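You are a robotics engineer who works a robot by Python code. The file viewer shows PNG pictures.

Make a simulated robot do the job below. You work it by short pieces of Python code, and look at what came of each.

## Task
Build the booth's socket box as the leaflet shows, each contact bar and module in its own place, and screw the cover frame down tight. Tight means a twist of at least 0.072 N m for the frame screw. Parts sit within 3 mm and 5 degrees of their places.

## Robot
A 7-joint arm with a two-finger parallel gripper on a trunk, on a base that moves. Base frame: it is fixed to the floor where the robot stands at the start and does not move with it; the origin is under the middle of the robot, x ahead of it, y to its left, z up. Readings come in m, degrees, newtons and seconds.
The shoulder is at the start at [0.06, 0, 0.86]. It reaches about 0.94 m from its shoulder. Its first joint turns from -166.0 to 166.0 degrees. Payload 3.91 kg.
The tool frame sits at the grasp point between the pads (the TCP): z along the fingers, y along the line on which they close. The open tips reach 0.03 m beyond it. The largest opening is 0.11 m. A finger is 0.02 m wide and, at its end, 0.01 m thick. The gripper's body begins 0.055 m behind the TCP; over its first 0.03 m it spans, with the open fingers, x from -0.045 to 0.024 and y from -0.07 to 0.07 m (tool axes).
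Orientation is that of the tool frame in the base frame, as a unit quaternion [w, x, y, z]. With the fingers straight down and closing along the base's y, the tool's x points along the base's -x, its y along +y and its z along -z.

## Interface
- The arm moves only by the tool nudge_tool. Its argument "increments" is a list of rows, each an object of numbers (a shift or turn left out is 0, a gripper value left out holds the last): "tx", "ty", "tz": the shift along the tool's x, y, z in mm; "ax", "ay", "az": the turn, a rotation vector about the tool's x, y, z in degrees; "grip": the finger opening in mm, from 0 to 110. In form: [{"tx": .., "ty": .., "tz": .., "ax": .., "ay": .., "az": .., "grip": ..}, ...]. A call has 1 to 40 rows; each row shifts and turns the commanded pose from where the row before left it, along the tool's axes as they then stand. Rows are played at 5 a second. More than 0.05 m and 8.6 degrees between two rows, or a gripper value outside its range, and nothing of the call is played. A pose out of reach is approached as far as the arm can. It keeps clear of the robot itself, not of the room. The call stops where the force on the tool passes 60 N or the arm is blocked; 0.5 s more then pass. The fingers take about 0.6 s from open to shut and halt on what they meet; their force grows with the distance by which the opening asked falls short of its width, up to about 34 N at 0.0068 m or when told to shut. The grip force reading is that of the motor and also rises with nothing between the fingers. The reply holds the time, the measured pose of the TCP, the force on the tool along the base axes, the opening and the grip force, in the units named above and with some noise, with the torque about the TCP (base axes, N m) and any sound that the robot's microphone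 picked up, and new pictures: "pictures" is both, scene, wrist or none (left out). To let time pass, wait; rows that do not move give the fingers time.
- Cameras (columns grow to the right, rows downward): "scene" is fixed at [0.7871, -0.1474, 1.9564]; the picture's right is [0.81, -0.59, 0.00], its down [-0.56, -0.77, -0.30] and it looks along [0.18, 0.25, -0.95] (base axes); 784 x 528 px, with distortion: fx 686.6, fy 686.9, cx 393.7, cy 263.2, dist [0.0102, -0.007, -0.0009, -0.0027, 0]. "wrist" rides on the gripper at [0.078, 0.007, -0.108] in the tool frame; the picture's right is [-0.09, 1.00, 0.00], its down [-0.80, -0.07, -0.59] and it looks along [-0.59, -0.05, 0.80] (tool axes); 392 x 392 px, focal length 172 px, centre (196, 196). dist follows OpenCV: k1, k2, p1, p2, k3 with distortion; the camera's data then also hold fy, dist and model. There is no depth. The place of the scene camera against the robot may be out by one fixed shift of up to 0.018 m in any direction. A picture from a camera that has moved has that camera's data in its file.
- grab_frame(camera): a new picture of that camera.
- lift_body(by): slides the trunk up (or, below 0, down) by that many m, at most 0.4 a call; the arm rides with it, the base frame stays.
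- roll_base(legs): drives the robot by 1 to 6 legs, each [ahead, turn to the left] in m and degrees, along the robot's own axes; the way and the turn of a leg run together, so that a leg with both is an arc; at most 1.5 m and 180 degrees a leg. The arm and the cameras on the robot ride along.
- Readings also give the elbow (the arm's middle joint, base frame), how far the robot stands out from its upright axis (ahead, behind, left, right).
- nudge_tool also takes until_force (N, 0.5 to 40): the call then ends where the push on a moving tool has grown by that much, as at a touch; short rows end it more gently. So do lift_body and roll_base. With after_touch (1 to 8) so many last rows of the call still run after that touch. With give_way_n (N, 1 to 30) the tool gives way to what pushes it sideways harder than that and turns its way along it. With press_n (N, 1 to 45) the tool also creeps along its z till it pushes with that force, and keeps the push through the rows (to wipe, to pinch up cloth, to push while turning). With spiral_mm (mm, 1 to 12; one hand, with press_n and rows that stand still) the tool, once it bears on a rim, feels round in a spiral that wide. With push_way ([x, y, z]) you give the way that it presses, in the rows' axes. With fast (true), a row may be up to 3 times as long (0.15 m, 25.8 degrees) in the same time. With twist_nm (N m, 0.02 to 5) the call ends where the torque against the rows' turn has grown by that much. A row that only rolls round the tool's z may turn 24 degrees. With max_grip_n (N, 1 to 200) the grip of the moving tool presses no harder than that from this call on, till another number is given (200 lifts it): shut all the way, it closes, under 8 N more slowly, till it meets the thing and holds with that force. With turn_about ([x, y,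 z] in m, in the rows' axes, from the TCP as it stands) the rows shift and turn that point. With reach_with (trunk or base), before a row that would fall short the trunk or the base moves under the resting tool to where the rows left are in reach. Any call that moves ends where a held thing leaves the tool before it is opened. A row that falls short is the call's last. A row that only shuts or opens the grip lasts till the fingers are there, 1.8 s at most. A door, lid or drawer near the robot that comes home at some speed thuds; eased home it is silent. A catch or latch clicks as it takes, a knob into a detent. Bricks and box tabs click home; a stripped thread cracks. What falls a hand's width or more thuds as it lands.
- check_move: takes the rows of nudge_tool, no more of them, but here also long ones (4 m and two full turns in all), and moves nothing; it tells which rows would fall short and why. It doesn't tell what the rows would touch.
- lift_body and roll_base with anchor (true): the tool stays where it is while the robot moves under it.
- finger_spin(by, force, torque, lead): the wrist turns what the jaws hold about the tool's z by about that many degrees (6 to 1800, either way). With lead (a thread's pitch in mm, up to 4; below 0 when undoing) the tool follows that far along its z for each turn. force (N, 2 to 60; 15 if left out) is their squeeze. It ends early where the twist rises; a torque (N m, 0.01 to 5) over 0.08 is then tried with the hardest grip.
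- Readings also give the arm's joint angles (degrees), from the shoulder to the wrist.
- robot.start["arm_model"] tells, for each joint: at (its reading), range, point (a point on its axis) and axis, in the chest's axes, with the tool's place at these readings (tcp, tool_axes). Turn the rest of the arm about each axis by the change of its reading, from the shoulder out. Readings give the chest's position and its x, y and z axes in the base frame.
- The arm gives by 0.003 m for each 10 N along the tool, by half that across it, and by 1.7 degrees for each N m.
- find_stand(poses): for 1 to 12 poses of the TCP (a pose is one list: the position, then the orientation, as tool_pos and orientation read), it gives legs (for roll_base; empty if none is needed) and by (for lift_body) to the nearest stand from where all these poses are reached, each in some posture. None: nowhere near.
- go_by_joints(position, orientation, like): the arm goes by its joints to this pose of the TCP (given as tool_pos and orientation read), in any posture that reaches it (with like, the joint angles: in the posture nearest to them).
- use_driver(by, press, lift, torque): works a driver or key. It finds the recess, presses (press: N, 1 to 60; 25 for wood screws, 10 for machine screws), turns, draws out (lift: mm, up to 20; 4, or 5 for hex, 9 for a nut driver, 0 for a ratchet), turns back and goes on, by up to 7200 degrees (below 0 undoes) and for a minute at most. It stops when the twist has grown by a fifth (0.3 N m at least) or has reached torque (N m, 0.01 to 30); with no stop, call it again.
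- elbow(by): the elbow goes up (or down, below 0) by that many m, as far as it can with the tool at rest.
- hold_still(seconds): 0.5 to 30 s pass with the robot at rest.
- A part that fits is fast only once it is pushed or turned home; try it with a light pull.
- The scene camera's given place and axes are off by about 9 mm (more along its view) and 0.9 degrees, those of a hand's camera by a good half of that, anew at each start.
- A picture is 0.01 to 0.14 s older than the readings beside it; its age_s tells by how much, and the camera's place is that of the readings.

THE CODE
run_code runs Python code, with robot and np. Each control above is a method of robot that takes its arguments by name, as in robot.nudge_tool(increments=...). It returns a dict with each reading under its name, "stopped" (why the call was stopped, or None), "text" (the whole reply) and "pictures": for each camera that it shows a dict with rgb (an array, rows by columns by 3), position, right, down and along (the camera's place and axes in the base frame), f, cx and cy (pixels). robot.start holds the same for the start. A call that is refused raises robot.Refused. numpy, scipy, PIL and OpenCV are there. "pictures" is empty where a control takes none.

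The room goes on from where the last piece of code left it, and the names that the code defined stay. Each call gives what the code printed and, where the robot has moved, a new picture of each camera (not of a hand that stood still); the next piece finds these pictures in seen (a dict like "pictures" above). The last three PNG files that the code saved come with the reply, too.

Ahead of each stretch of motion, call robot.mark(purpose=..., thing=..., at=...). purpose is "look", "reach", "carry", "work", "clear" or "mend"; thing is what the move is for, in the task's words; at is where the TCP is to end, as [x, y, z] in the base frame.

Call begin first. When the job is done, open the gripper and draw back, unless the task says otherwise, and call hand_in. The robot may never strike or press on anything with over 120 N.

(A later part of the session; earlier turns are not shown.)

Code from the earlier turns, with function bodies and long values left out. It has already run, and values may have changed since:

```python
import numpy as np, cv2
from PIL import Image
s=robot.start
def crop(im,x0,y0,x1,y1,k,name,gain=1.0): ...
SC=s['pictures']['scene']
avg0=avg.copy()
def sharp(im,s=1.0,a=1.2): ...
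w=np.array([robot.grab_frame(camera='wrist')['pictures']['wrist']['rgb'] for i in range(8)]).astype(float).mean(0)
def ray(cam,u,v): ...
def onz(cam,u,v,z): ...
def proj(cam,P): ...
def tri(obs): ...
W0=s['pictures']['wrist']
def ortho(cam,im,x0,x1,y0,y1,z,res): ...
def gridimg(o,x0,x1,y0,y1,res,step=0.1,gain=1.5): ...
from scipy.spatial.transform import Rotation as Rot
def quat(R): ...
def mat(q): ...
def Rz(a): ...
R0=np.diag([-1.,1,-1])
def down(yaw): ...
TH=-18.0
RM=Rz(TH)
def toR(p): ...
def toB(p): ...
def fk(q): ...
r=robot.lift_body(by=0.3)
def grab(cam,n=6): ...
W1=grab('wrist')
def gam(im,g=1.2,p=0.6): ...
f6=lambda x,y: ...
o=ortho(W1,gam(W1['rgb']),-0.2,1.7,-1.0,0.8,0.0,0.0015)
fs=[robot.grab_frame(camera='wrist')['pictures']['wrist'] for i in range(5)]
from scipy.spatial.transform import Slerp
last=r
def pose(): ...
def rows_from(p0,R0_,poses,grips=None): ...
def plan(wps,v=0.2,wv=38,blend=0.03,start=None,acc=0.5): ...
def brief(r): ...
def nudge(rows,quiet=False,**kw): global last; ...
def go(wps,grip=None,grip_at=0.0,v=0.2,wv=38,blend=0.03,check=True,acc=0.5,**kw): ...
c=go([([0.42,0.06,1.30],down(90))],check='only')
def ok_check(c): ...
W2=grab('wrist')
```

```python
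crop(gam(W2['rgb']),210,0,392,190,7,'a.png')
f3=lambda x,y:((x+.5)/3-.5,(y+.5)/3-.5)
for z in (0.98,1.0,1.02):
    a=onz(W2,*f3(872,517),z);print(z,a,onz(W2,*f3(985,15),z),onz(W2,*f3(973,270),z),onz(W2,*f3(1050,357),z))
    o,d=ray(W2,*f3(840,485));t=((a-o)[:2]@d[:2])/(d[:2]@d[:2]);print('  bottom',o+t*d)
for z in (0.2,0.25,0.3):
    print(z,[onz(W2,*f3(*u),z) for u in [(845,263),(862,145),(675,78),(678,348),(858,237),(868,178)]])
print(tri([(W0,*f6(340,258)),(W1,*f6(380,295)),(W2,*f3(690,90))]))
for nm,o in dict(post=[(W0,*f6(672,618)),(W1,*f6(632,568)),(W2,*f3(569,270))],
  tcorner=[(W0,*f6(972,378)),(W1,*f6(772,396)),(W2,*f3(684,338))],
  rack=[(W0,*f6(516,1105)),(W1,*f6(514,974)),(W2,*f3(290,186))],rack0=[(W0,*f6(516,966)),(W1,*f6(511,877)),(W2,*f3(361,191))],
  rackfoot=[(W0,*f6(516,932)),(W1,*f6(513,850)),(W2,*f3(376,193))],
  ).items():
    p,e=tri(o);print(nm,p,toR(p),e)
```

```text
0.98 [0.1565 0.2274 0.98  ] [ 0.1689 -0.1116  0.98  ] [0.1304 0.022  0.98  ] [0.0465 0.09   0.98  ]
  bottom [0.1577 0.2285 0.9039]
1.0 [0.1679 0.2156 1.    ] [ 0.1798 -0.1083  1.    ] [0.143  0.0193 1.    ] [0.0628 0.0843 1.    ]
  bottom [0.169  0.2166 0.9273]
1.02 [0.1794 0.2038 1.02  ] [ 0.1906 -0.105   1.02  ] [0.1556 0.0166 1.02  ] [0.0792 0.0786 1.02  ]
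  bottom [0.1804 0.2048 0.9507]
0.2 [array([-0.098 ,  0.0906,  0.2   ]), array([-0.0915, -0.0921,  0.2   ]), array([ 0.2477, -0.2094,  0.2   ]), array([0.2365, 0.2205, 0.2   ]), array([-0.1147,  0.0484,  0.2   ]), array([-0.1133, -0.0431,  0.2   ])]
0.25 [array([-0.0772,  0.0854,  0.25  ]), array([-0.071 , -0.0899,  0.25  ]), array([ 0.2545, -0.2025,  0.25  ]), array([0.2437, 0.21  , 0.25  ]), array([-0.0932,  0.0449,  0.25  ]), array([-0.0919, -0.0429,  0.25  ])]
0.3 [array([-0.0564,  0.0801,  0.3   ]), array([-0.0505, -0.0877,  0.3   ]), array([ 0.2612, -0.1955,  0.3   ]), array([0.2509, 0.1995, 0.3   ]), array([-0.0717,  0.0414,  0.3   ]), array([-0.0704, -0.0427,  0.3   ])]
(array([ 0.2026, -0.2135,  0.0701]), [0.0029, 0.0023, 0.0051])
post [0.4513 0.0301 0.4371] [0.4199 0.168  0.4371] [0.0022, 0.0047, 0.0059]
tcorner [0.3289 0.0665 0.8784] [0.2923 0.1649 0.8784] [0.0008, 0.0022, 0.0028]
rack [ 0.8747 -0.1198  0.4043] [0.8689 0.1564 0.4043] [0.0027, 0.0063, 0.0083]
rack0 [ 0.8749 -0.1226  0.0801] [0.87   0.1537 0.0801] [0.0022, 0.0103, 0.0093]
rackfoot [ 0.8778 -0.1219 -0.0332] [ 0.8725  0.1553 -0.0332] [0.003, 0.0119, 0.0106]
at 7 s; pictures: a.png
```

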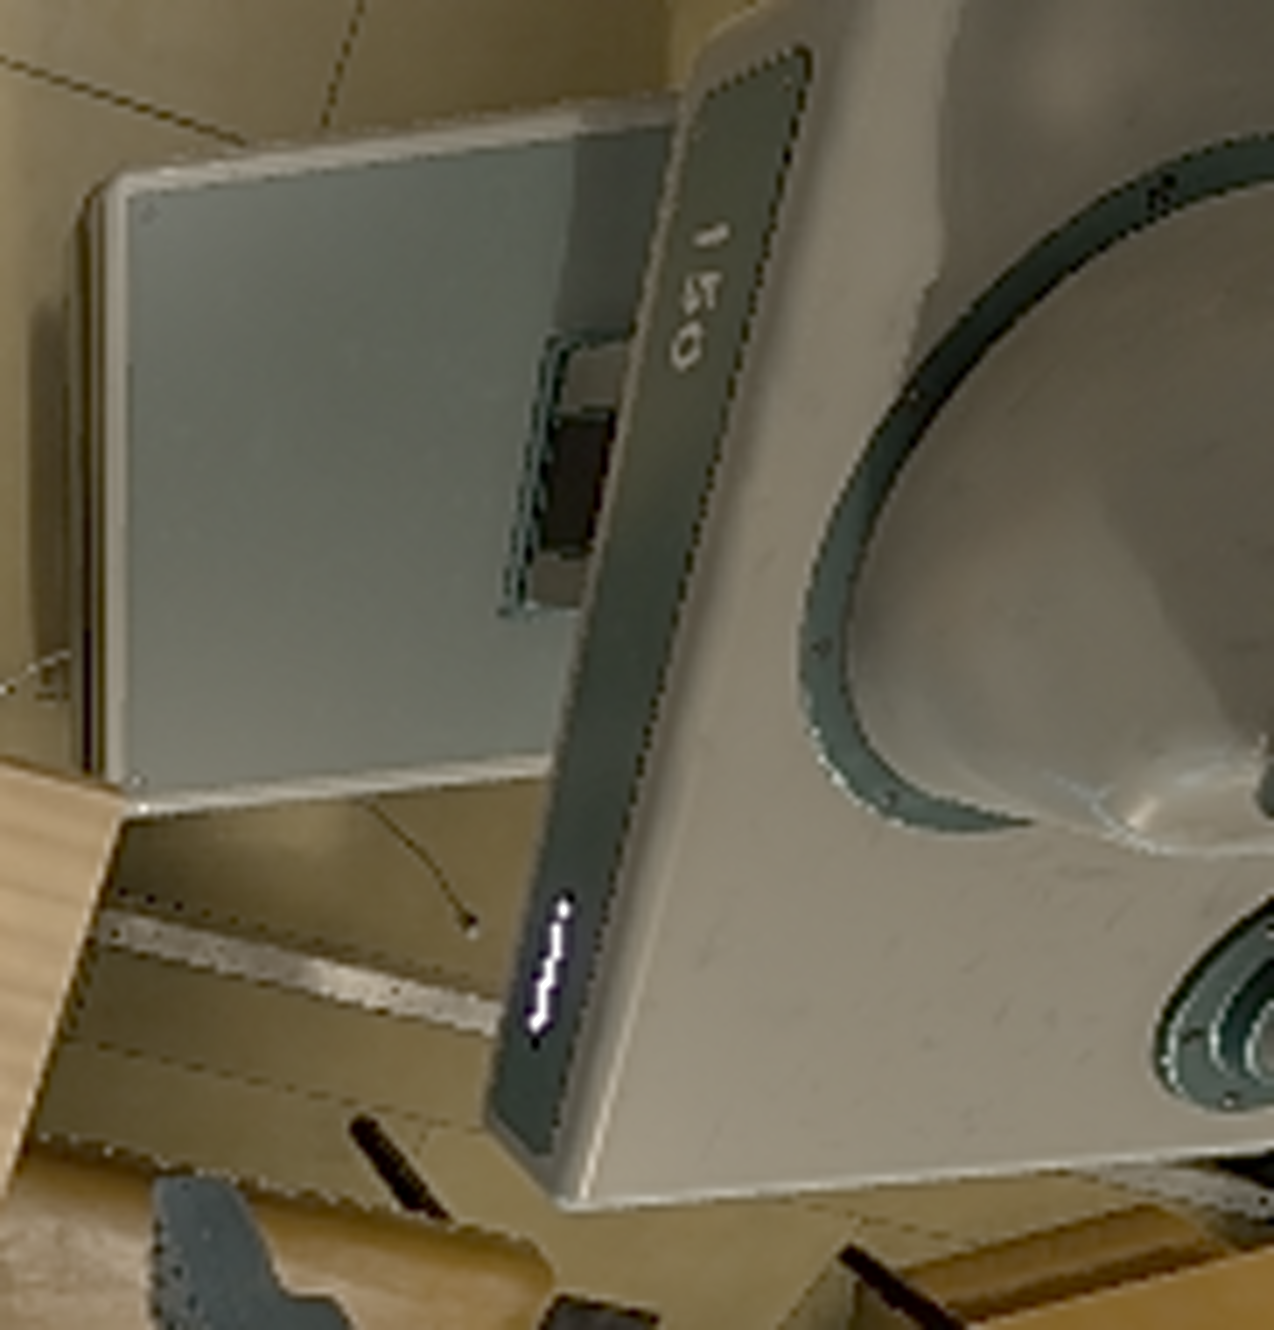

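```python
robot.mark(purpose='reach',thing='green contact bar',at=[float(x) for x in toB([1.0,0.08,1.32])])
last=robot.roll_base(legs=[[0.26,-18.0],[0.11,0]]);print(last['text'])
def stand():
    c=np.array(last['chest position']);a=np.array(last['chest axes'])
    print('chest room',toR(c),'heading room',np.degrees(np.arctan2(a[0][1],a[0][0]))-TH)
stand()
W3=grab('wrist');crop(gam(W3['rgb']),0,0,392,392,3,'a.png')
```

```text
t: 10.3
tool_pos: [0.7702, -0.1668, 1.319]
orientation: [-0.003, -0.586, 0.81, 0.0]
ft_force: [-1.3, -0.2, -0.6]
wrist_torque: [0.01, 0.03, 0.03]
gripper_width: 0.0601
grip_force: 0.0
joint angles: [-2.8, -4.1, 3.3, 102.8, 0.0, 81.4, -83.7]
elbow: [0.4276, -0.0939, 1.5429]
trunk travel left (down, up): [-0.605, 0.005]
robot x, y, heading: [0.3588, -0.0746, -17.9]
stands out: [0.477, 0.253, 0.258, 0.258]
chest position: [0.3591, -0.0752, 1.1592]
chest axes: [[0.9512, -0.3087, -0.0004], [0.3087, 0.9512, -0.0001], [0.0004, 0.0, 1.0]]
chest room [0.3648 0.0394 1.1592] heading room 0.019813175073707612
at 10 s; pictures: scene, wrist, a.png
```

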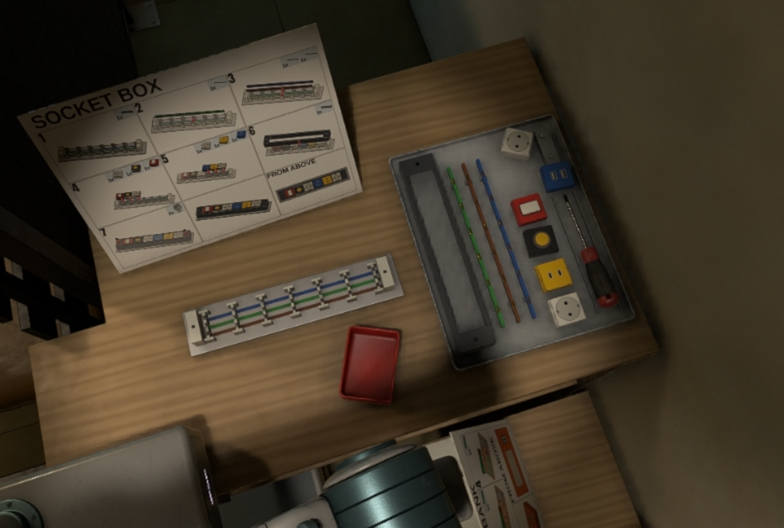

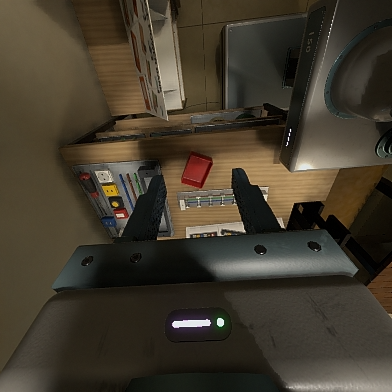

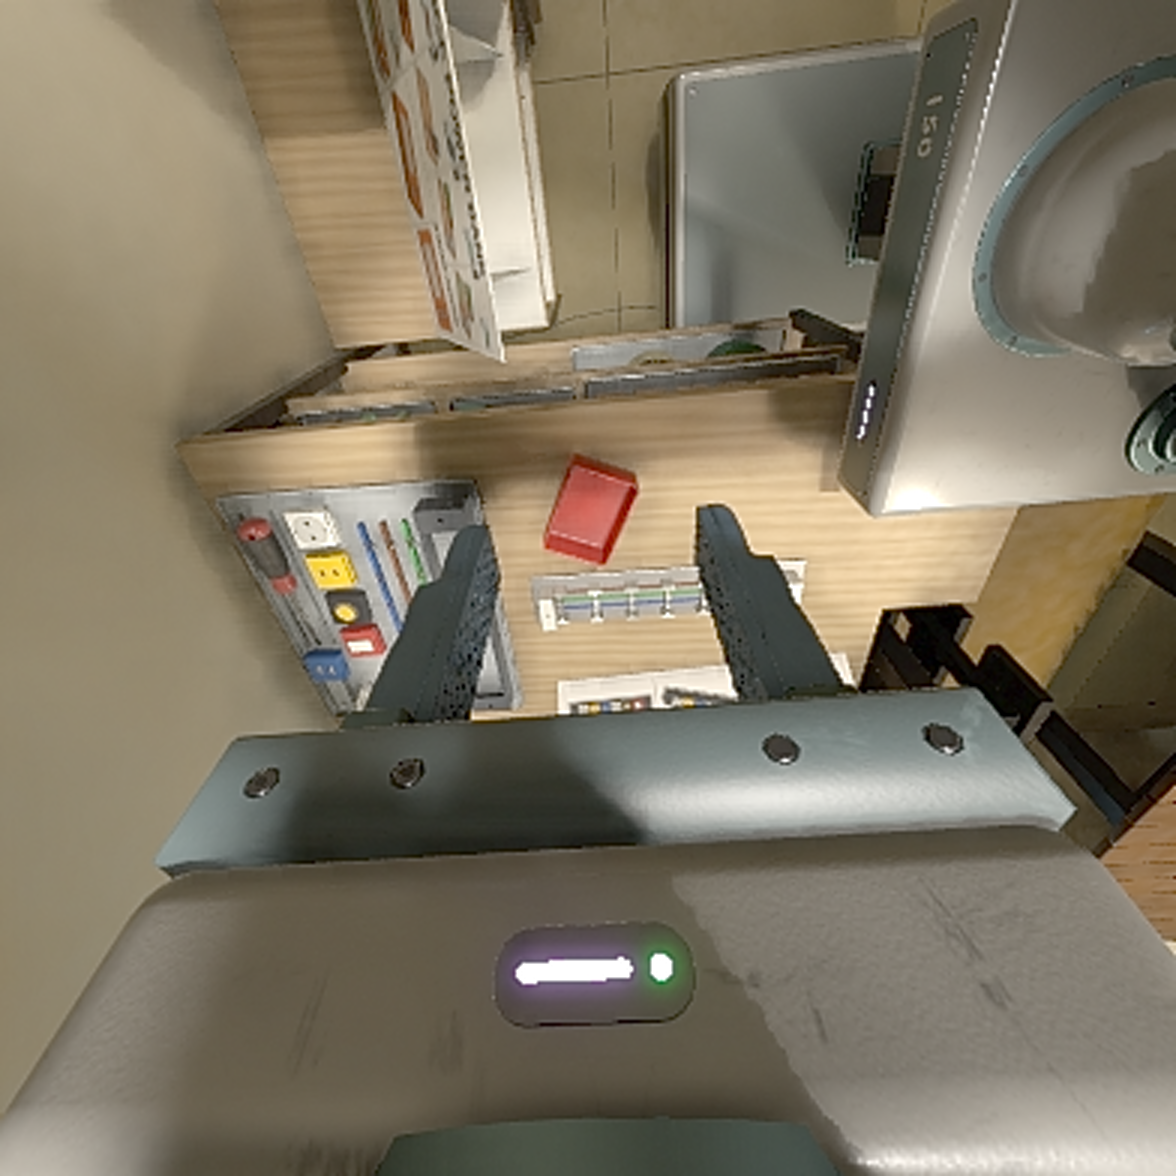

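```python
S3=grab('scene')
crop(gam(S3['rgb'],1.5),150,400,260,528,8,'a.png')
crop(gam(W3['rgb']),160,80,310,210,8,'b.png')
b6=lambda x,y:(170+(x+.5)/6-.5,240+(y+.5)/6-.5)
for nm,o in dict(dish=[(SC,*b6(1022,935)),(W2,*f3(197,317)),(W3,*f3(637,484))],
  rack=[(W0,*f6(516,1105)),(W2,*f3(290,186)),(W3,*f3(549,327)),(SC,422.5,444.5)],
  rackback=[(SC,588,391),(W3,*f3(335,347))],
  tabc=[(SC,658,351),(W3,*f3(177,445))],
  plate=[(SC,183,425),(W3,*f3(872,517))],
  ).items():
    p,e=tri(o);print(nm,toR(p),e)
print(toR(onz(W3,*f3(559,297),0)),toR(onz(W3,*f3(549,327),0.4)),toR(onz(W3,*f3(540,20),0)))
```

```text
dish [0.7481 0.2532 0.8857] [0.007, 0.002, 0.0061]
rack [0.8701 0.1607 0.4023] [0.0062, 0.0044, 0.0094, 0.009]
rackback [1.2757 0.1613 0.3714] [0.0055, 0.0055]
tabc [1.2563 0.1677 0.8682] [0.004, 0.004]
plate [0.5411 0.257  1.0063] [0.0072, 0.0072]
[0.8615 0.1637 0.    ] [0.8613 0.164  0.4   ] [ 0.8398 -0.2975  0.    ]
at 10 s; pictures: a.png, b.png
```

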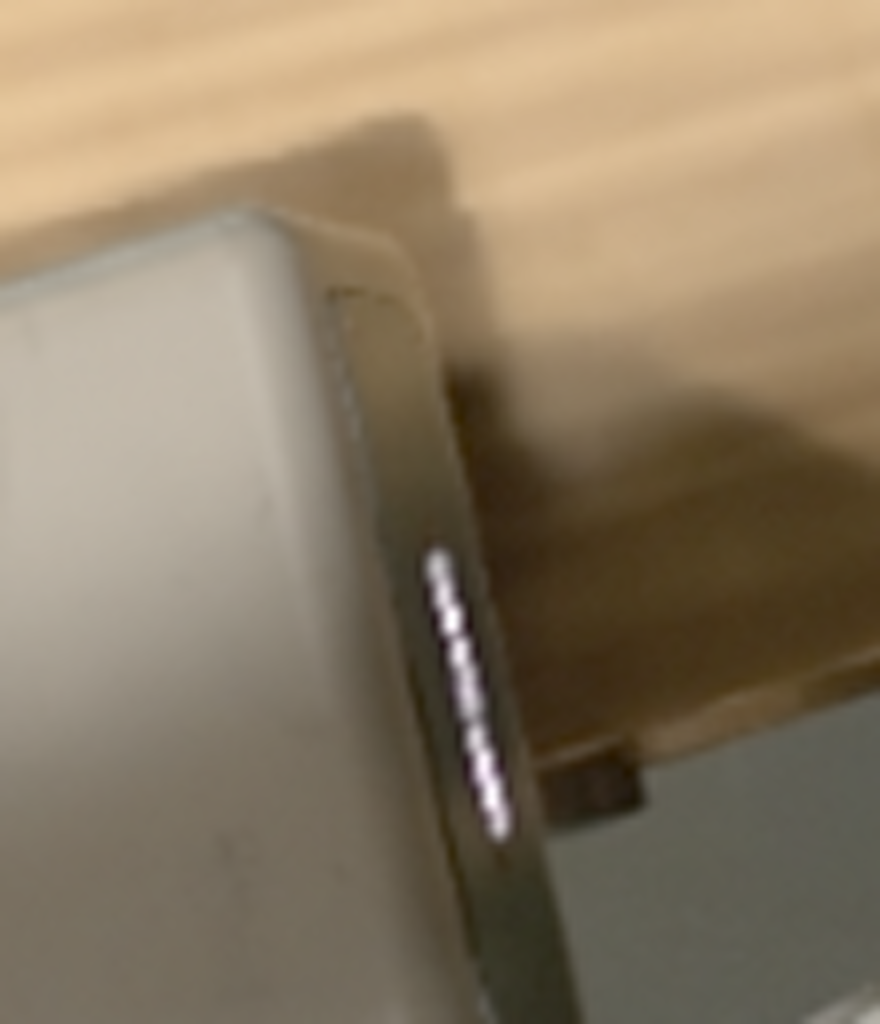

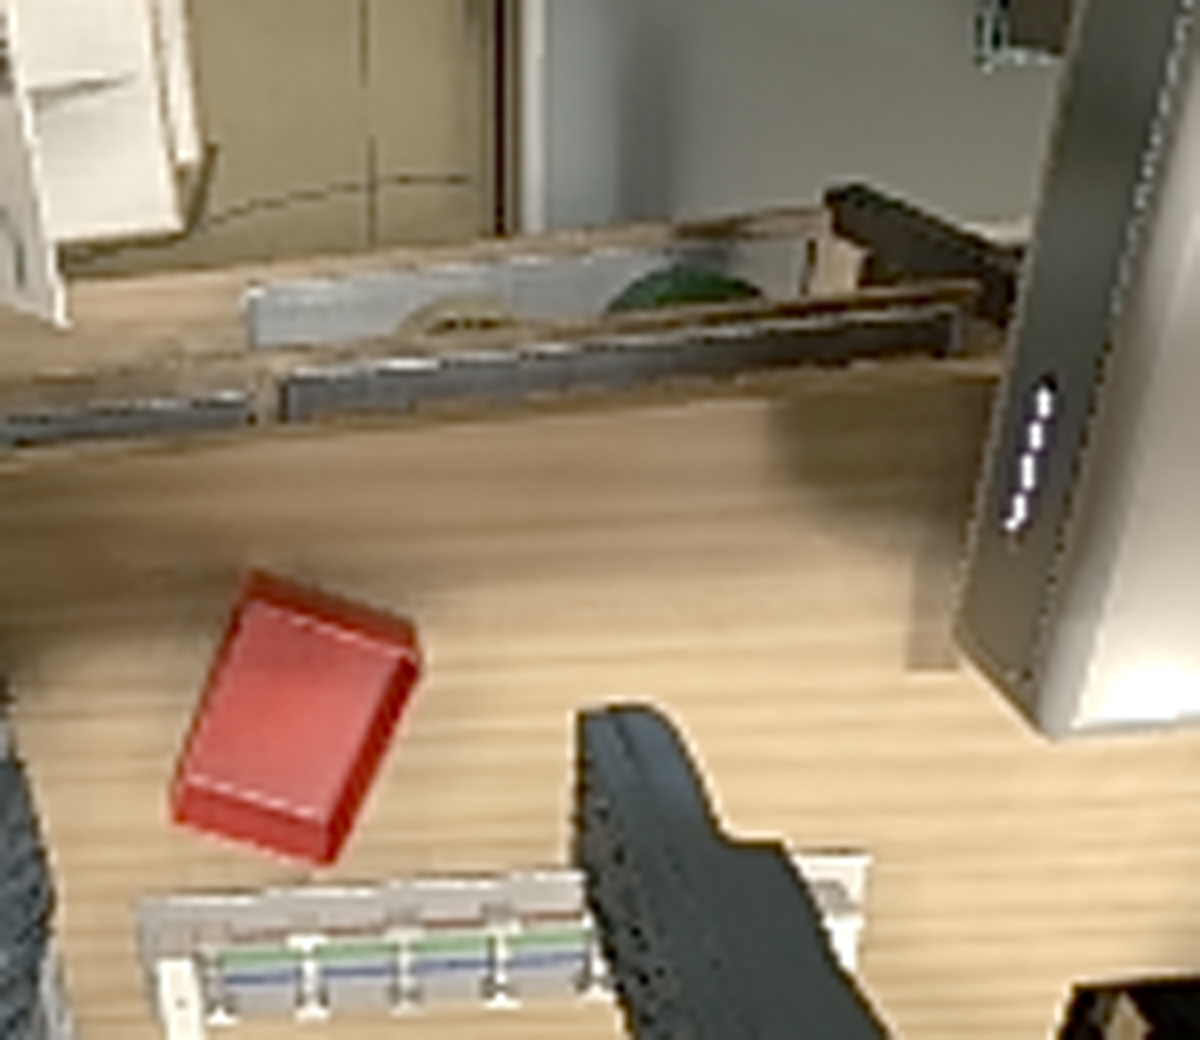

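```python
robot.mark(purpose='reach',thing='green contact bar',at=[float(x) for x in toB([1.0,0.08,1.32])])
last=robot.roll_base(legs=[[0.215,0]]);print(last['text']);stand()
W4=grab('wrist');crop(gam(W4['rgb']),0,0,392,392,3,'a.png')
```

```text
t: 17.9
tool_pos: [0.9637, -0.2288, 1.3204]
orientation: [-0.002, -0.587, 0.809, -0.001]
ft_force: [-0.2, 0.3, 0.3]
wrist_torque: [-0.01, 0.0, 0.01]
gripper_width: 0.0601
grip_force: 0.0
joint angles: [-2.8, -4.1, 3.3, 102.8, 0.0, 81.4, -83.7]
elbow: [0.6193, -0.1545, 1.5416]
trunk travel left (down, up): [-0.605, 0.005]
robot x, y, heading: [0.5523, -0.1364, -18.1]
stands out: [0.477, 0.251, 0.258, 0.258]
chest position: [0.5512, -0.1362, 1.1598]
chest axes: [[0.9515, -0.3077, -0.0005], [0.3077, 0.9515, -0.0001], [0.0005, -0.0001, 1.0]]
stops so far: 1
stopped in leg 1: the robot was blocked (trunk on something outside, left, 0.91 m up); the commanded pose is now the measured one
chest room [0.5663 0.0408 1.1598] heading room 0.07961584418373846
at 18 s; pictures: scene, wrist, a.png
```

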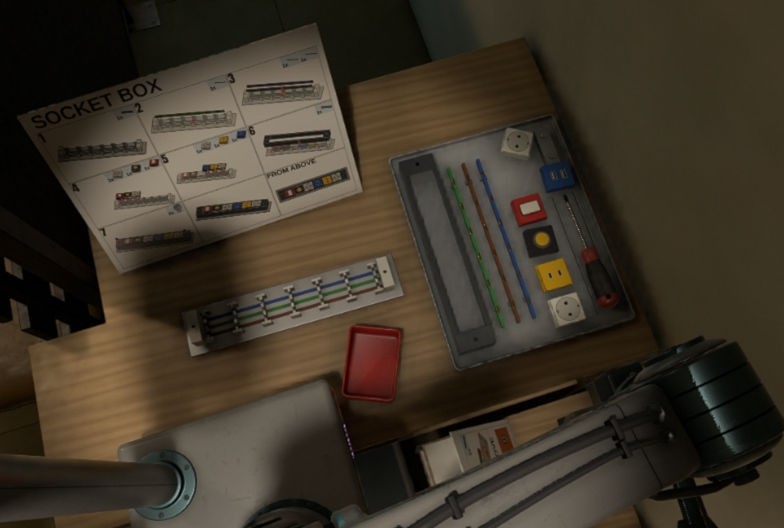

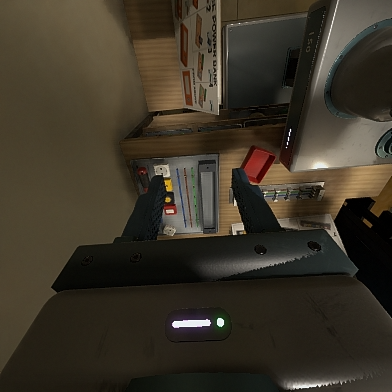

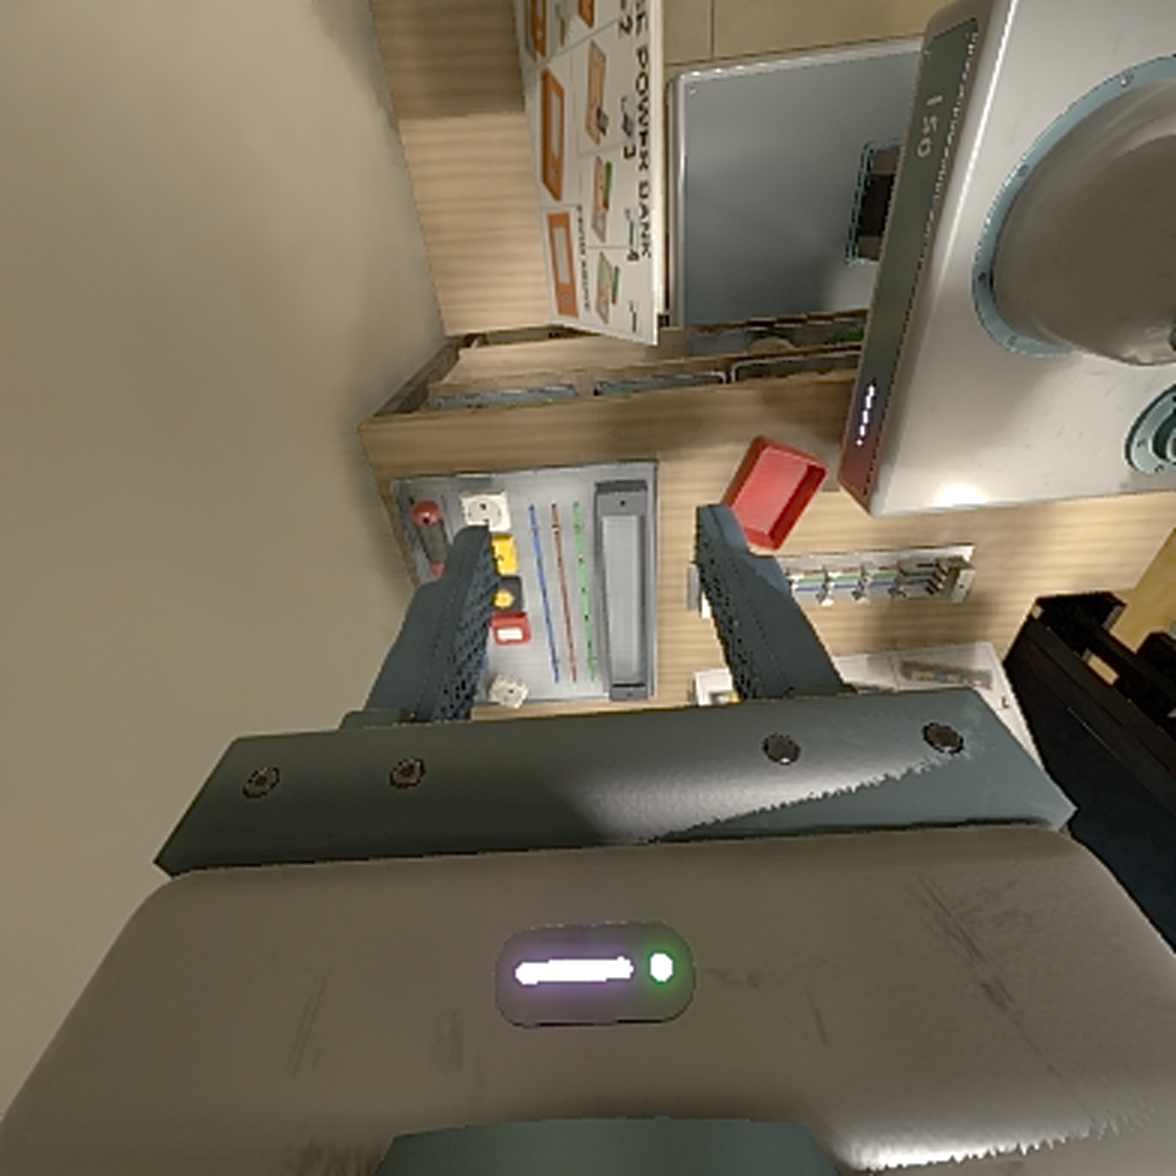

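```python
def dn(yaw): return RM@Rz(yaw)@R0
def mark(purpose,thing,pr): robot.mark(purpose=purpose,thing=thing,at=[float(x) for x in toB(pr)])
Rs=mat(s['orientation'])
views={}
def snap(name,show=True,k=3,g=1.15,p=0.75):
    c=grab('wrist',6);c['tp'],c['tR']=pose();c['w']=last['gripper_width'];c['q']=last['joint angles'];views[name]=c
    if show: crop(gam(c['rgb'],g,p),0,0,392,260,4,name+'.png')
    return c
def goR(wps,**kw): return go([(toB(p),R) for p,R in wps],**kw)
c=snap('w4',show=False)
print(c['tR'].T@(c['position']-c['tp']),c['tR'].T@np.array([c['right'],c['down'],c['along']]).T)
print(Rs.T@(W0['position']-s['tool_pos']),Rs.T@np.array([W0['right'],W0['down'],W0['along']]).T)
mark('reach','green contact bar',[1.035,0.415,0.925])
goR([([1.02,0.40,1.08],dn(90))],grip=40)
print(last['chest position'])
c=snap('v1')
print(c['tR'].T@(c['position']-c['tp']),c['tR'].T@np.array([c['right'],c['down'],c['along']]).T)
```

```text
[ 0.0788  0.0067 -0.108 ] [[-0.0896 -0.8004 -0.5929]
 [ 0.9959 -0.0739 -0.0507]
 [-0.0033 -0.5949  0.8038]]
[ 0.0772  0.0065 -0.1085] [[-0.0882 -0.7999 -0.5936]
 [ 0.9961 -0.0712 -0.0521]
 [-0.0005 -0.5958  0.8031]]
t 21.0 room [1.0188 0.3996 1.0796] yawR 89.77 z [-0.0028 -0.0004 -1.    ] F [-0.8  0.5  0.3] T [ 0.01   0.003 -0.02 ] w 0.0403 gf 0.1 q [-30.4, 32.1, 16.5, 95.5, -10.7, 53.9, -38.9]  
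  >> joints allow a turn about the tool's z of : [260.0, -170.0]
  >> stops so far : 1
[0.5511, -0.1362, 1.1598]
[ 0.0771  0.0059 -0.1105] [[-0.0853 -0.8003 -0.5934]
 [ 0.9964 -0.0681 -0.0516]
 [ 0.0008 -0.5957  0.8033]]
at 21 s; pictures: scene, wrist, v1.png
```

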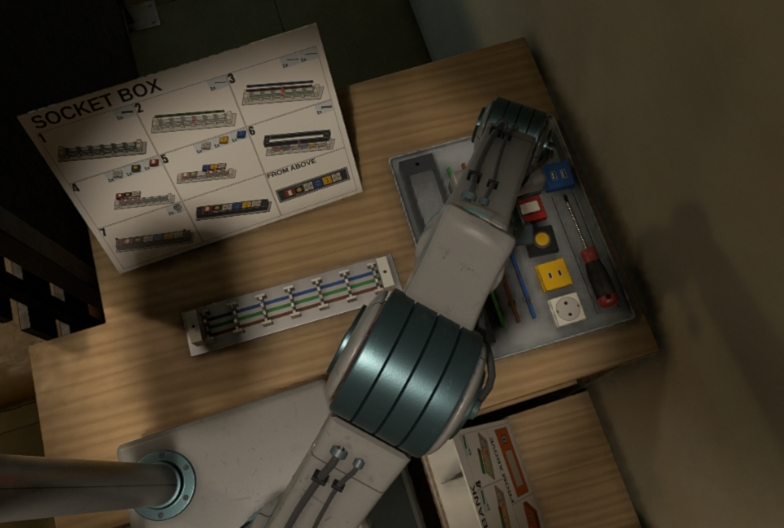

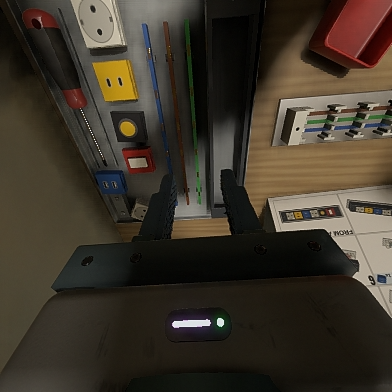

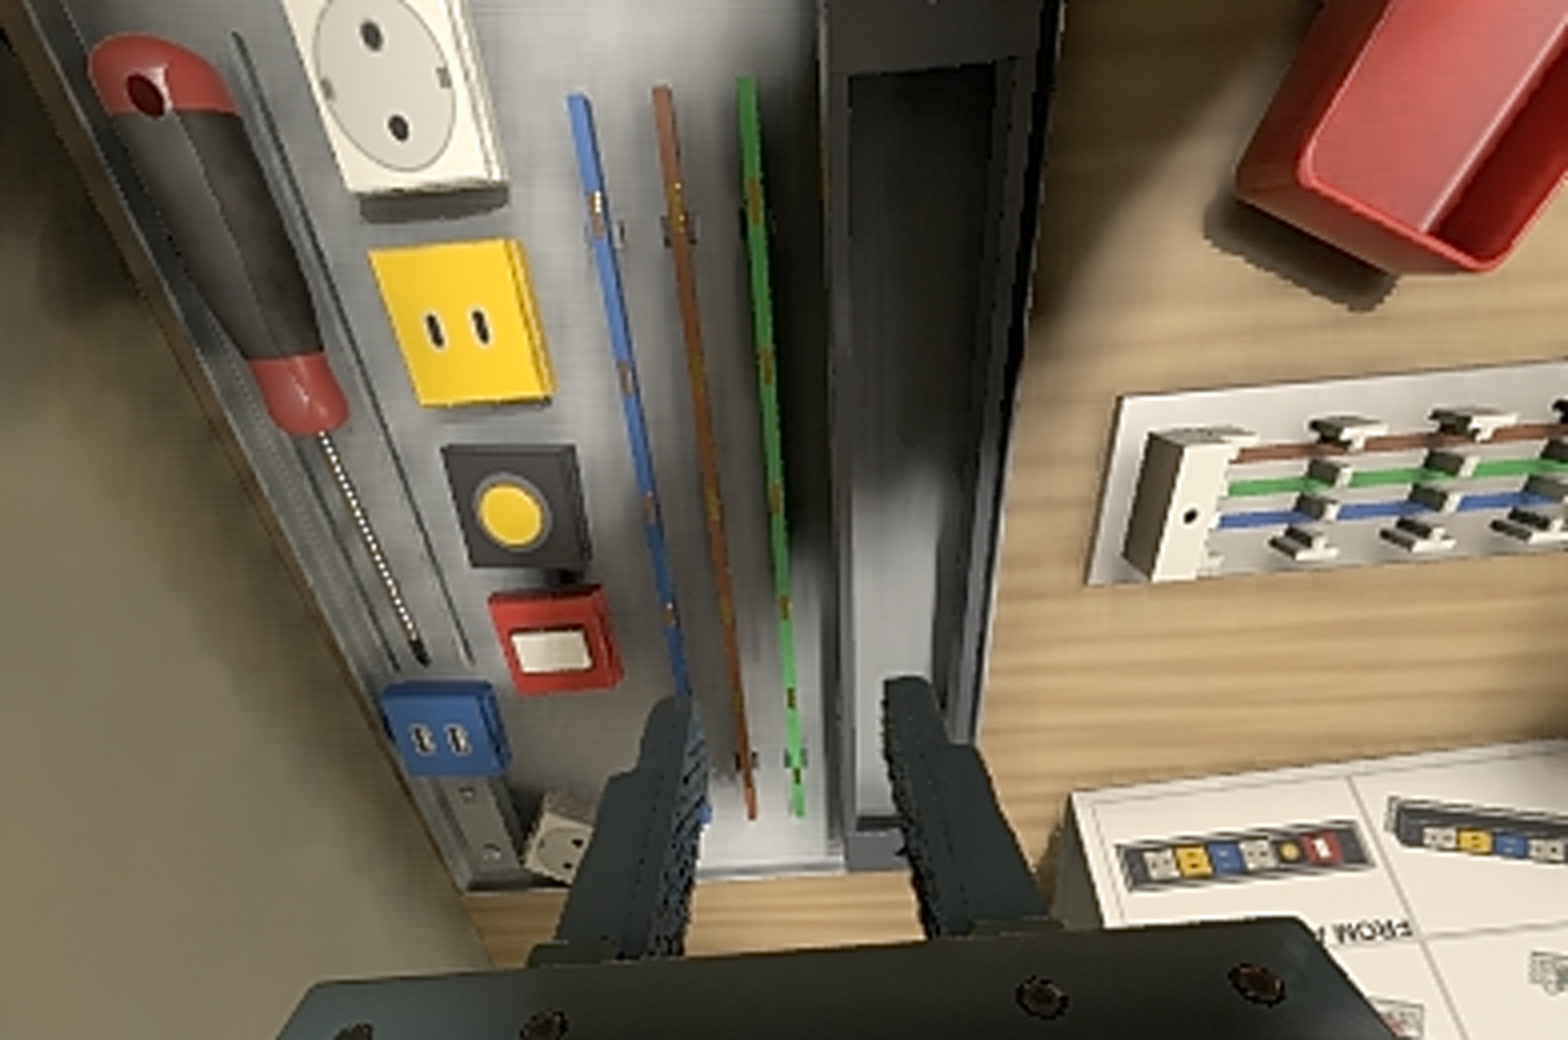

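```python
L=[]
for i in range(4):
    h=robot.hold_still(seconds=0.5);c=robot.grab_frame(camera='wrist')['pictures']['wrist']
    print(toR(h['tool_pos']),h['orientation'],h['ft_force'],h['wrist_torque'],h['joint angles'],c['position'],c['along'],c['right'])
    L.append(h)
print(views['v1']['position'],views['v1']['along'],seen['wrist']['position'])
```

```text
[1.0189 0.3998 1.0795] [-0.001, -0.586, 0.81, 0.001] [0.0, 0.5, 0.3] [0.02, 0.02, 0.01] [-30.3, 32.2, 16.5, 95.5, -10.7, 53.9, -39.0] [ 1.0632 -0.0062  1.19  ] [ 0.2324  0.5482 -0.8034] [-0.9197  0.3927  0.0021]
[1.0189 0.3997 1.0795] [-0.001, -0.586, 0.81, 0.001] [0.2, -0.5, -1.1] [-0.02, 0.0, 0.04] [-30.3, 32.2, 16.5, 95.5, -10.7, 53.9, -39.0] [ 1.0632 -0.0062  1.19  ] [ 0.2322  0.5483 -0.8034] [-0.9197  0.3926  0.0022]
[1.0189 0.3997 1.0795] [-0.001, -0.586, 0.81, 0.001] [0.1, 0.6, -0.2] [0.0, 0.01, 0.0] [-30.3, 32.2, 16.5, 95.5, -10.7, 53.9, -39.0] [ 1.0632 -0.0062  1.1901] [ 0.2322  0.5482 -0.8034] [-0.9197  0.3926  0.0022]
[1.0189 0.3997 1.0795] [-0.001, -0.586, 0.81, 0.001] [0.0, 0.7, 0.9] [0.0, 0.01, 0.01] [-30.3, 32.2, 16.5, 95.5, -10.7, 53.9, -39.0] [ 1.0632 -0.0062  1.1901] [ 0.2323  0.5483 -0.8034] [-0.9197  0.3926  0.0021]
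[ 1.063  -0.0062  1.1902] [ 0.2324  0.5478 -0.8037] [ 1.063  -0.0062  1.1902]
at 23 s; pictures: scene, wrist
```

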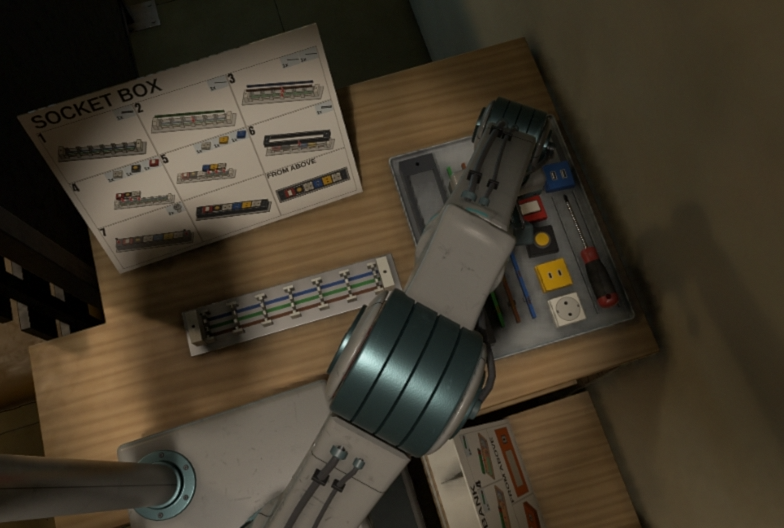

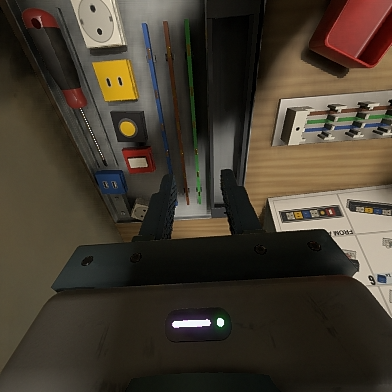

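```python
SC=dict(SC);SC['rgb']=avg0
views.update(sc=SC,w1=W1,w2=W2,w3=W3)
W0=dict(W0);W0['rgb']=w;views['w0']=W0
def blob(c,u,v,r=3,mode='dark',it=4):
    im=c['rgb'];G=im.mean(2) if isinstance(mode,str) else im@np.array(mode,float)
    if isinstance(mode,str) and mode=='dark': G=-G
    for _ in range(it):
        x0,y0=int(round(u)),int(round(v));R_=int(np.ceil(r))+1
        ys,xs=np.mgrid[max(0,y0-R_):y0+R_+1,max(0,x0-R_):x0+R_+1];g_=G[ys,xs];d=np.hypot(xs-u,ys-v)
        bg=np.median(g_[(d>r-1)&(d<=r+0.7)]);pk=g_[d<=r].max();wt=np.clip(g_-bg-0.25*(pk-bg),0,None)*(d<=r)
        u,v=(wt*xs).sum()/wt.sum(),(wt*ys).sum()/wt.sum()
    return float(u),float(v)
c5=lambda x,y:(380+(x+.5)/5-.5,100+(y+.5)/5-.5)
f4=lambda x,y:((x+.5)/4-.5,(y+.5)/4-.5)
obs={}
def add(name,view,uv,r=None,mode='dark'):
    if r:
        uv2=blob(views[view],*uv,r,mode)
        if np.hypot(uv2[0]-uv[0],uv2[1]-uv[1])>1.0: print('moved',name,view,np.round(uv,1),np.round(uv2,1))
        uv=uv2
    obs.setdefault(name,{})[view]=uv
YEL=(1,1,-2)
add('boxL','sc',b6(140,519),3);add('boxR','sc',b6(1290,190),3)
add('frF','sc',c5(187,320),4);add('frN','sc',c5(478,1195),4)
add('w2a','sc',c5(950,1072),4);add('w2b','sc',c5(929,1015),4);add('w1a','sc',c5(685,231),4);add('w1b','sc',c5(695,182),4)
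add('ya','sc',c5(851,877),3.5);add('yb','sc',c5(898,864),3.5);add('btn','sc',c5(811,695),10,YEL);add('rock','sc',c5(750,539),14,(0,1,1))
add('gN','sc',c5(616,1133));add('gF','sc',c5(343,336));add('brN','sc',c5(694,1110));add('brF','sc',c5(416,315));add('blN','sc',c5(772,1088));add('blF','sc',c5(490,295))
add('plNR','sc',b6(1404,328));add('plFR','sc',b6(1324,81));add('plNL','sc',b6(128,699));add('plFL','sc',b6(72,436))
add('boxR','v1',f4(1190,516),3.5);add('w2a','v1',f4(372,36),6);add('w2b','v1',f4(399,128),6);add('ya','v1',f4(480,326),6);add('yb','v1',f4(434,329),6)
add('btn','v1',f4(509,516),11,YEL);add('rock','v1',f4(550,651),13,(0,1,1))
add('gN','v1',f4(745,77));add('gF','v1',f4(799,815));add('brN','v1',f4(660,87));add('brF','v1',f4(752,818));add('blN','v1',f4(575,96))
add('plNR','v1',f4(1121,398));add('plFR','v1',f4(1089,586))
add('boxR','w3',f3(547,613),2);add('plNR','w3',f3(531,577));add('plNL','w3',f3(806,562));add('btn','w3',f3(345,611),6,YEL);add('rock','w3',f3(362,645),6,(0,1,1))
add('boxL','w4',f3(962,585),2);add('plNL','w4',f3(972,546));add('rock','w4',f3(510,634),6,(0,1,1));add('frN','w4',f3(622,502),2.5)
add('boxL','w2',f3(392,526),2);add('boxR','w2',f3(82,464),2);add('plNL','w2',f3(418,488));add('plNR','w2',f3(76,416))
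add('plNL','w1',f6(928,915));add('plFL','w1',f6(1025,937))
for k,o in obs.items():
    if len(o)>1:
        p,e=tri([(views[v],*uv) for v,uv in o.items()]);print(k,toR(p),list(o),e)
```

```text
moved rock v1 [137.1 162.4] [135.  162.6]
moved boxL w4 [320.3 194.7] [318.2 194.3]
boxL [0.5629 0.419  0.9122] ['sc', 'w4', 'w2'] [0.0064, 0.0059, 0.0057]
boxR [0.8693 0.4105 0.923 ] ['sc', 'v1', 'w3', 'w2'] [0.0081, 0.003, 0.0042, 0.0041]
frN [0.9708 0.2605 0.9276] ['sc', 'w4'] [0.0059, 0.0059]
w2a [1.1297 0.2575 0.9062] ['sc', 'v1'] [0.0047, 0.0047]
w2b [1.1306 0.2766 0.9048] ['sc', 'v1'] [0.0047, 0.0047]
ya [1.1267 0.328  0.8963] ['sc', 'v1'] [0.0048, 0.0048]
yb [1.1457 0.3286 0.8898] ['sc', 'v1'] [0.0044, 0.0044]
btn [1.1308 0.3892 0.9092] ['sc', 'v1', 'w3'] [0.0067, 0.0037, 0.0042]
rock [1.1279 0.4441 0.9171] ['sc', 'v1', 'w3', 'w4'] [0.0079, 0.0018, 0.0049, 0.0048]
gN [1.0232 0.2735 0.9108] ['sc', 'v1'] [0.0039, 0.0039]
gF [1.03   0.551  0.9123] ['sc', 'v1'] [0.0053, 0.0053]
brN [1.049  0.2731 0.9072] ['sc', 'v1'] [0.0044, 0.0044]
brF [1.0558 0.5525 0.9096] ['sc', 'v1'] [0.0057, 0.0057]
blN [1.0759 0.2724 0.9013] ['sc', 'v1'] [0.0046, 0.0046]
plNR [0.8886 0.3743 0.888 ] ['sc', 'v1', 'w3', 'w2'] [0.0092, 0.0034, 0.0054, 0.005]
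plFR [0.8961 0.4377 0.9121] ['sc', 'v1'] [0.0011, 0.0011]
plNL [0.5401 0.3787 0.8865] ['sc', 'w3', 'w4', 'w2', 'w1'] [0.0102, 0.0053, 0.003, 0.0053, 0.006]
plFL [0.5463 0.4618 0.8611] ['sc', 'w1'] [0.0006, 0.0006]
at 23 s; pictures: none, as the robot has not moved
```

```python
# nominal hand-eye (as reported by the interface)
HP0=np.array([0.0778,0.0066,-0.1084]);
HR0=Rot.from_matrix(np.array([[-0.0880,-0.8004,-0.5930],[0.9961,-0.0712,-0.0517],[-0.0008,-0.5952,0.8036]])).as_matrix()
def tool_from_cam(c):
    Rc=Rot.from_matrix(np.array([c['right'],c['down'],c['along']]).T).as_matrix();R=Rc@HR0.T
    return np.array(c['position'])-R@HP0,R
def ravg(Ra,Rb,t): return Ra@Rot.from_rotvec(t*Rot.from_matrix(Ra.T@Rb).as_rotvec()).as_matrix()
def measured():
    p,R=np.array(last['tool_pos']),mat(last['orientation'])
    p2,R2=tool_from_cam(robot.grab_frame(camera='wrist')['pictures']['wrist'])
    return (p+p2)/2,ravg(R,R2,0.5)
EST=dict(zip('pR',measured()));EST['n']=1
def pose(): return EST['p'].copy(),EST['R'].copy()
def reset_est():
    EST['p'],EST['R']=measured();EST['n']=1
LOG=[]
def nudge(rows,quiet=False,**kw):
    global last
    last=robot.nudge_tool(increments=rows,**kw)
    p,R=pose();ta=np.array(kw.get('turn_about',[0,0,0]),float)
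    for rw in rows:
        c_=p+R@ta+R@np.array([rw.get(k,0) for k in('tx','ty','tz')])/1000
        R=R@Rot.from_rotvec(np.radians([rw.get(k,0) for k in('ax','ay','az')])).as_matrix();p=c_-R@ta
    pm,Rm=measured();inn=toR(pm-p)*1000;ia=toR(np.degrees(Rot.from_matrix(Rm@R.T).as_rotvec()))
    LOG.append((p,R,np.array(last['tool_pos']),pm))
    if last['stopped'] or any(k in kw for k in('press_n','give_way_n')) or np.linalg.norm(inn)>3: reset_est()
    else:
        EST['n']+=1;g_=max(1/EST['n'],0.2);EST['p']=p+g_*(pm-p);EST['R']=ravg(R,Rm,g_)
    if not quiet:
        brief(last);print('   est',toR(EST['p']),'innov mm',inn.round(1),'deg',ia.round(2),'chest z',last['chest position'][2])
    return last
mark('reach','green contact bar',[1.027,0.412,0.925])
goR([([1.027,0.412,0.975],dn(89))],grip=22,v=0.12)
c=snap('v2',g=1.3,p=0.6)
```

```text
t 24.8 room [1.0273 0.4149 0.9752] yawR 89.36 z [-0.0028 -0.0004 -1.    ] F [-0.4 -1.3 -0.1] T [-0.016 -0.016 -0.03 ] w 0.0223 gf 0.1 q [-32.9, 43.5, 14.1, 95.2, -14.0, 43.2, -35.8]  
  >> joints allow a turn about the tool's z of : [260.0, -170.0]
  >> stops so far : 1
   est [1.0269 0.4133 0.975 ] innov mm [-0.2  2.7 -0.1] deg [-0.05  0.14  0.41] chest z 1.1598
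at 25 s; pictures: scene, wrist, v2.png
```

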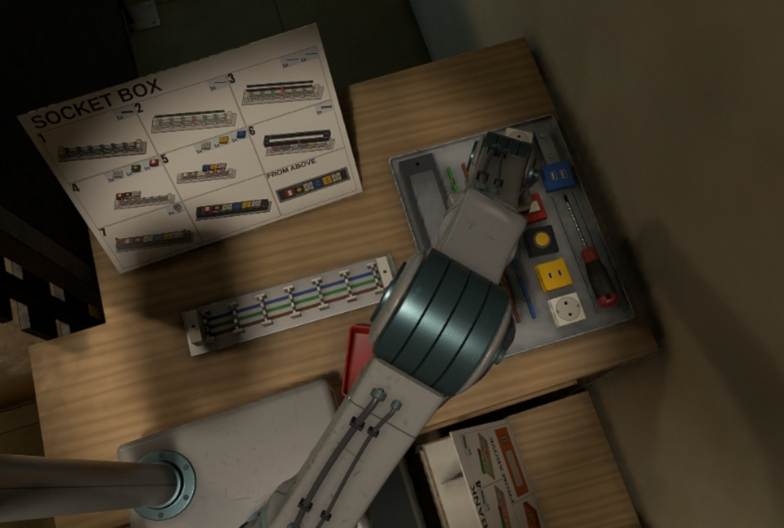

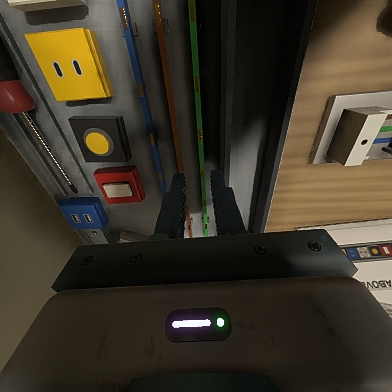

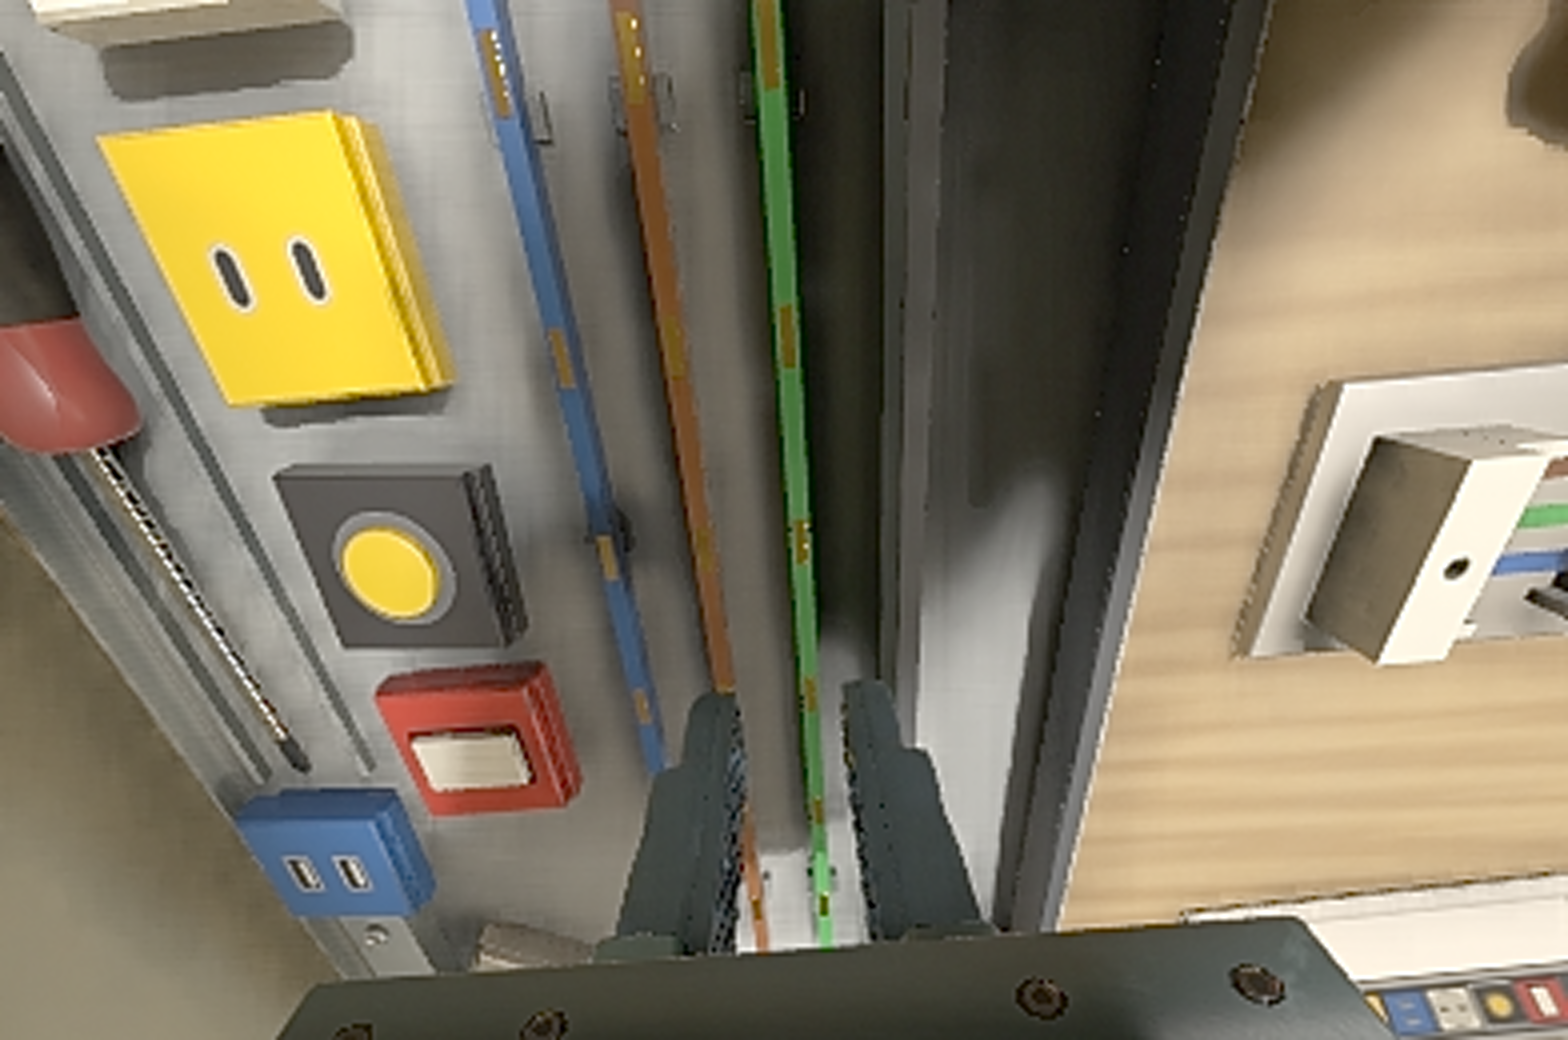

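```python
def toolcam(HP,HR): return dict(position=HP,right=HR[:,0],down=HR[:,1],along=HR[:,2],f=171.6,cx=196.,cy=196.)
def overlay(c,box,k,name,pts=(),lines=(),g=1.3,p=0.6,cam=None,ret=False):
    x0,y0,x1,y1=box;cam=cam or c
    im=cv2.resize(gam(c['rgb'],g,p)[y0:y1,x0:x1],None,fx=k,fy=k,interpolation=cv2.INTER_CUBIC).clip(0,255).astype(np.uint8).copy()
    T=lambda P:tuple(int(round(a)) for a in ((proj(cam,P)-[x0,y0]+.5)*k-.5))
    for P_ in pts: cv2.drawMarker(im,T(P_),(255,0,255),cv2.MARKER_CROSS,11,1)
    for ln in lines:
        for a,b in zip(ln[:-1],ln[1:]): cv2.line(im,T(a),T(b),(0,255,255),1,cv2.LINE_AA)
    if ret: return im
    Image.fromarray(im).save(name)
TC=toolcam(HP0,HR0)
def fing(wd): return [[(sx*0.01,sy*wd/2,z) for sx,z in((1,0),(1,.03),(-1,.03),(-1,0))] for sy in(1,-1)]
overlay(W1,(110,150,290,215),9,'a.png',lines=fing(0.1101),cam=TC,g=2)
overlay(W3,(130,150,270,215),11,'b.png',lines=fing(0.0601),cam=TC,g=2)
overlay(views['v2'],(150,150,250,240),12,'c.png',lines=fing(0.0223),cam=TC,g=2)
```

```text
at 25 s; pictures: a.png, b.png, c.png
```

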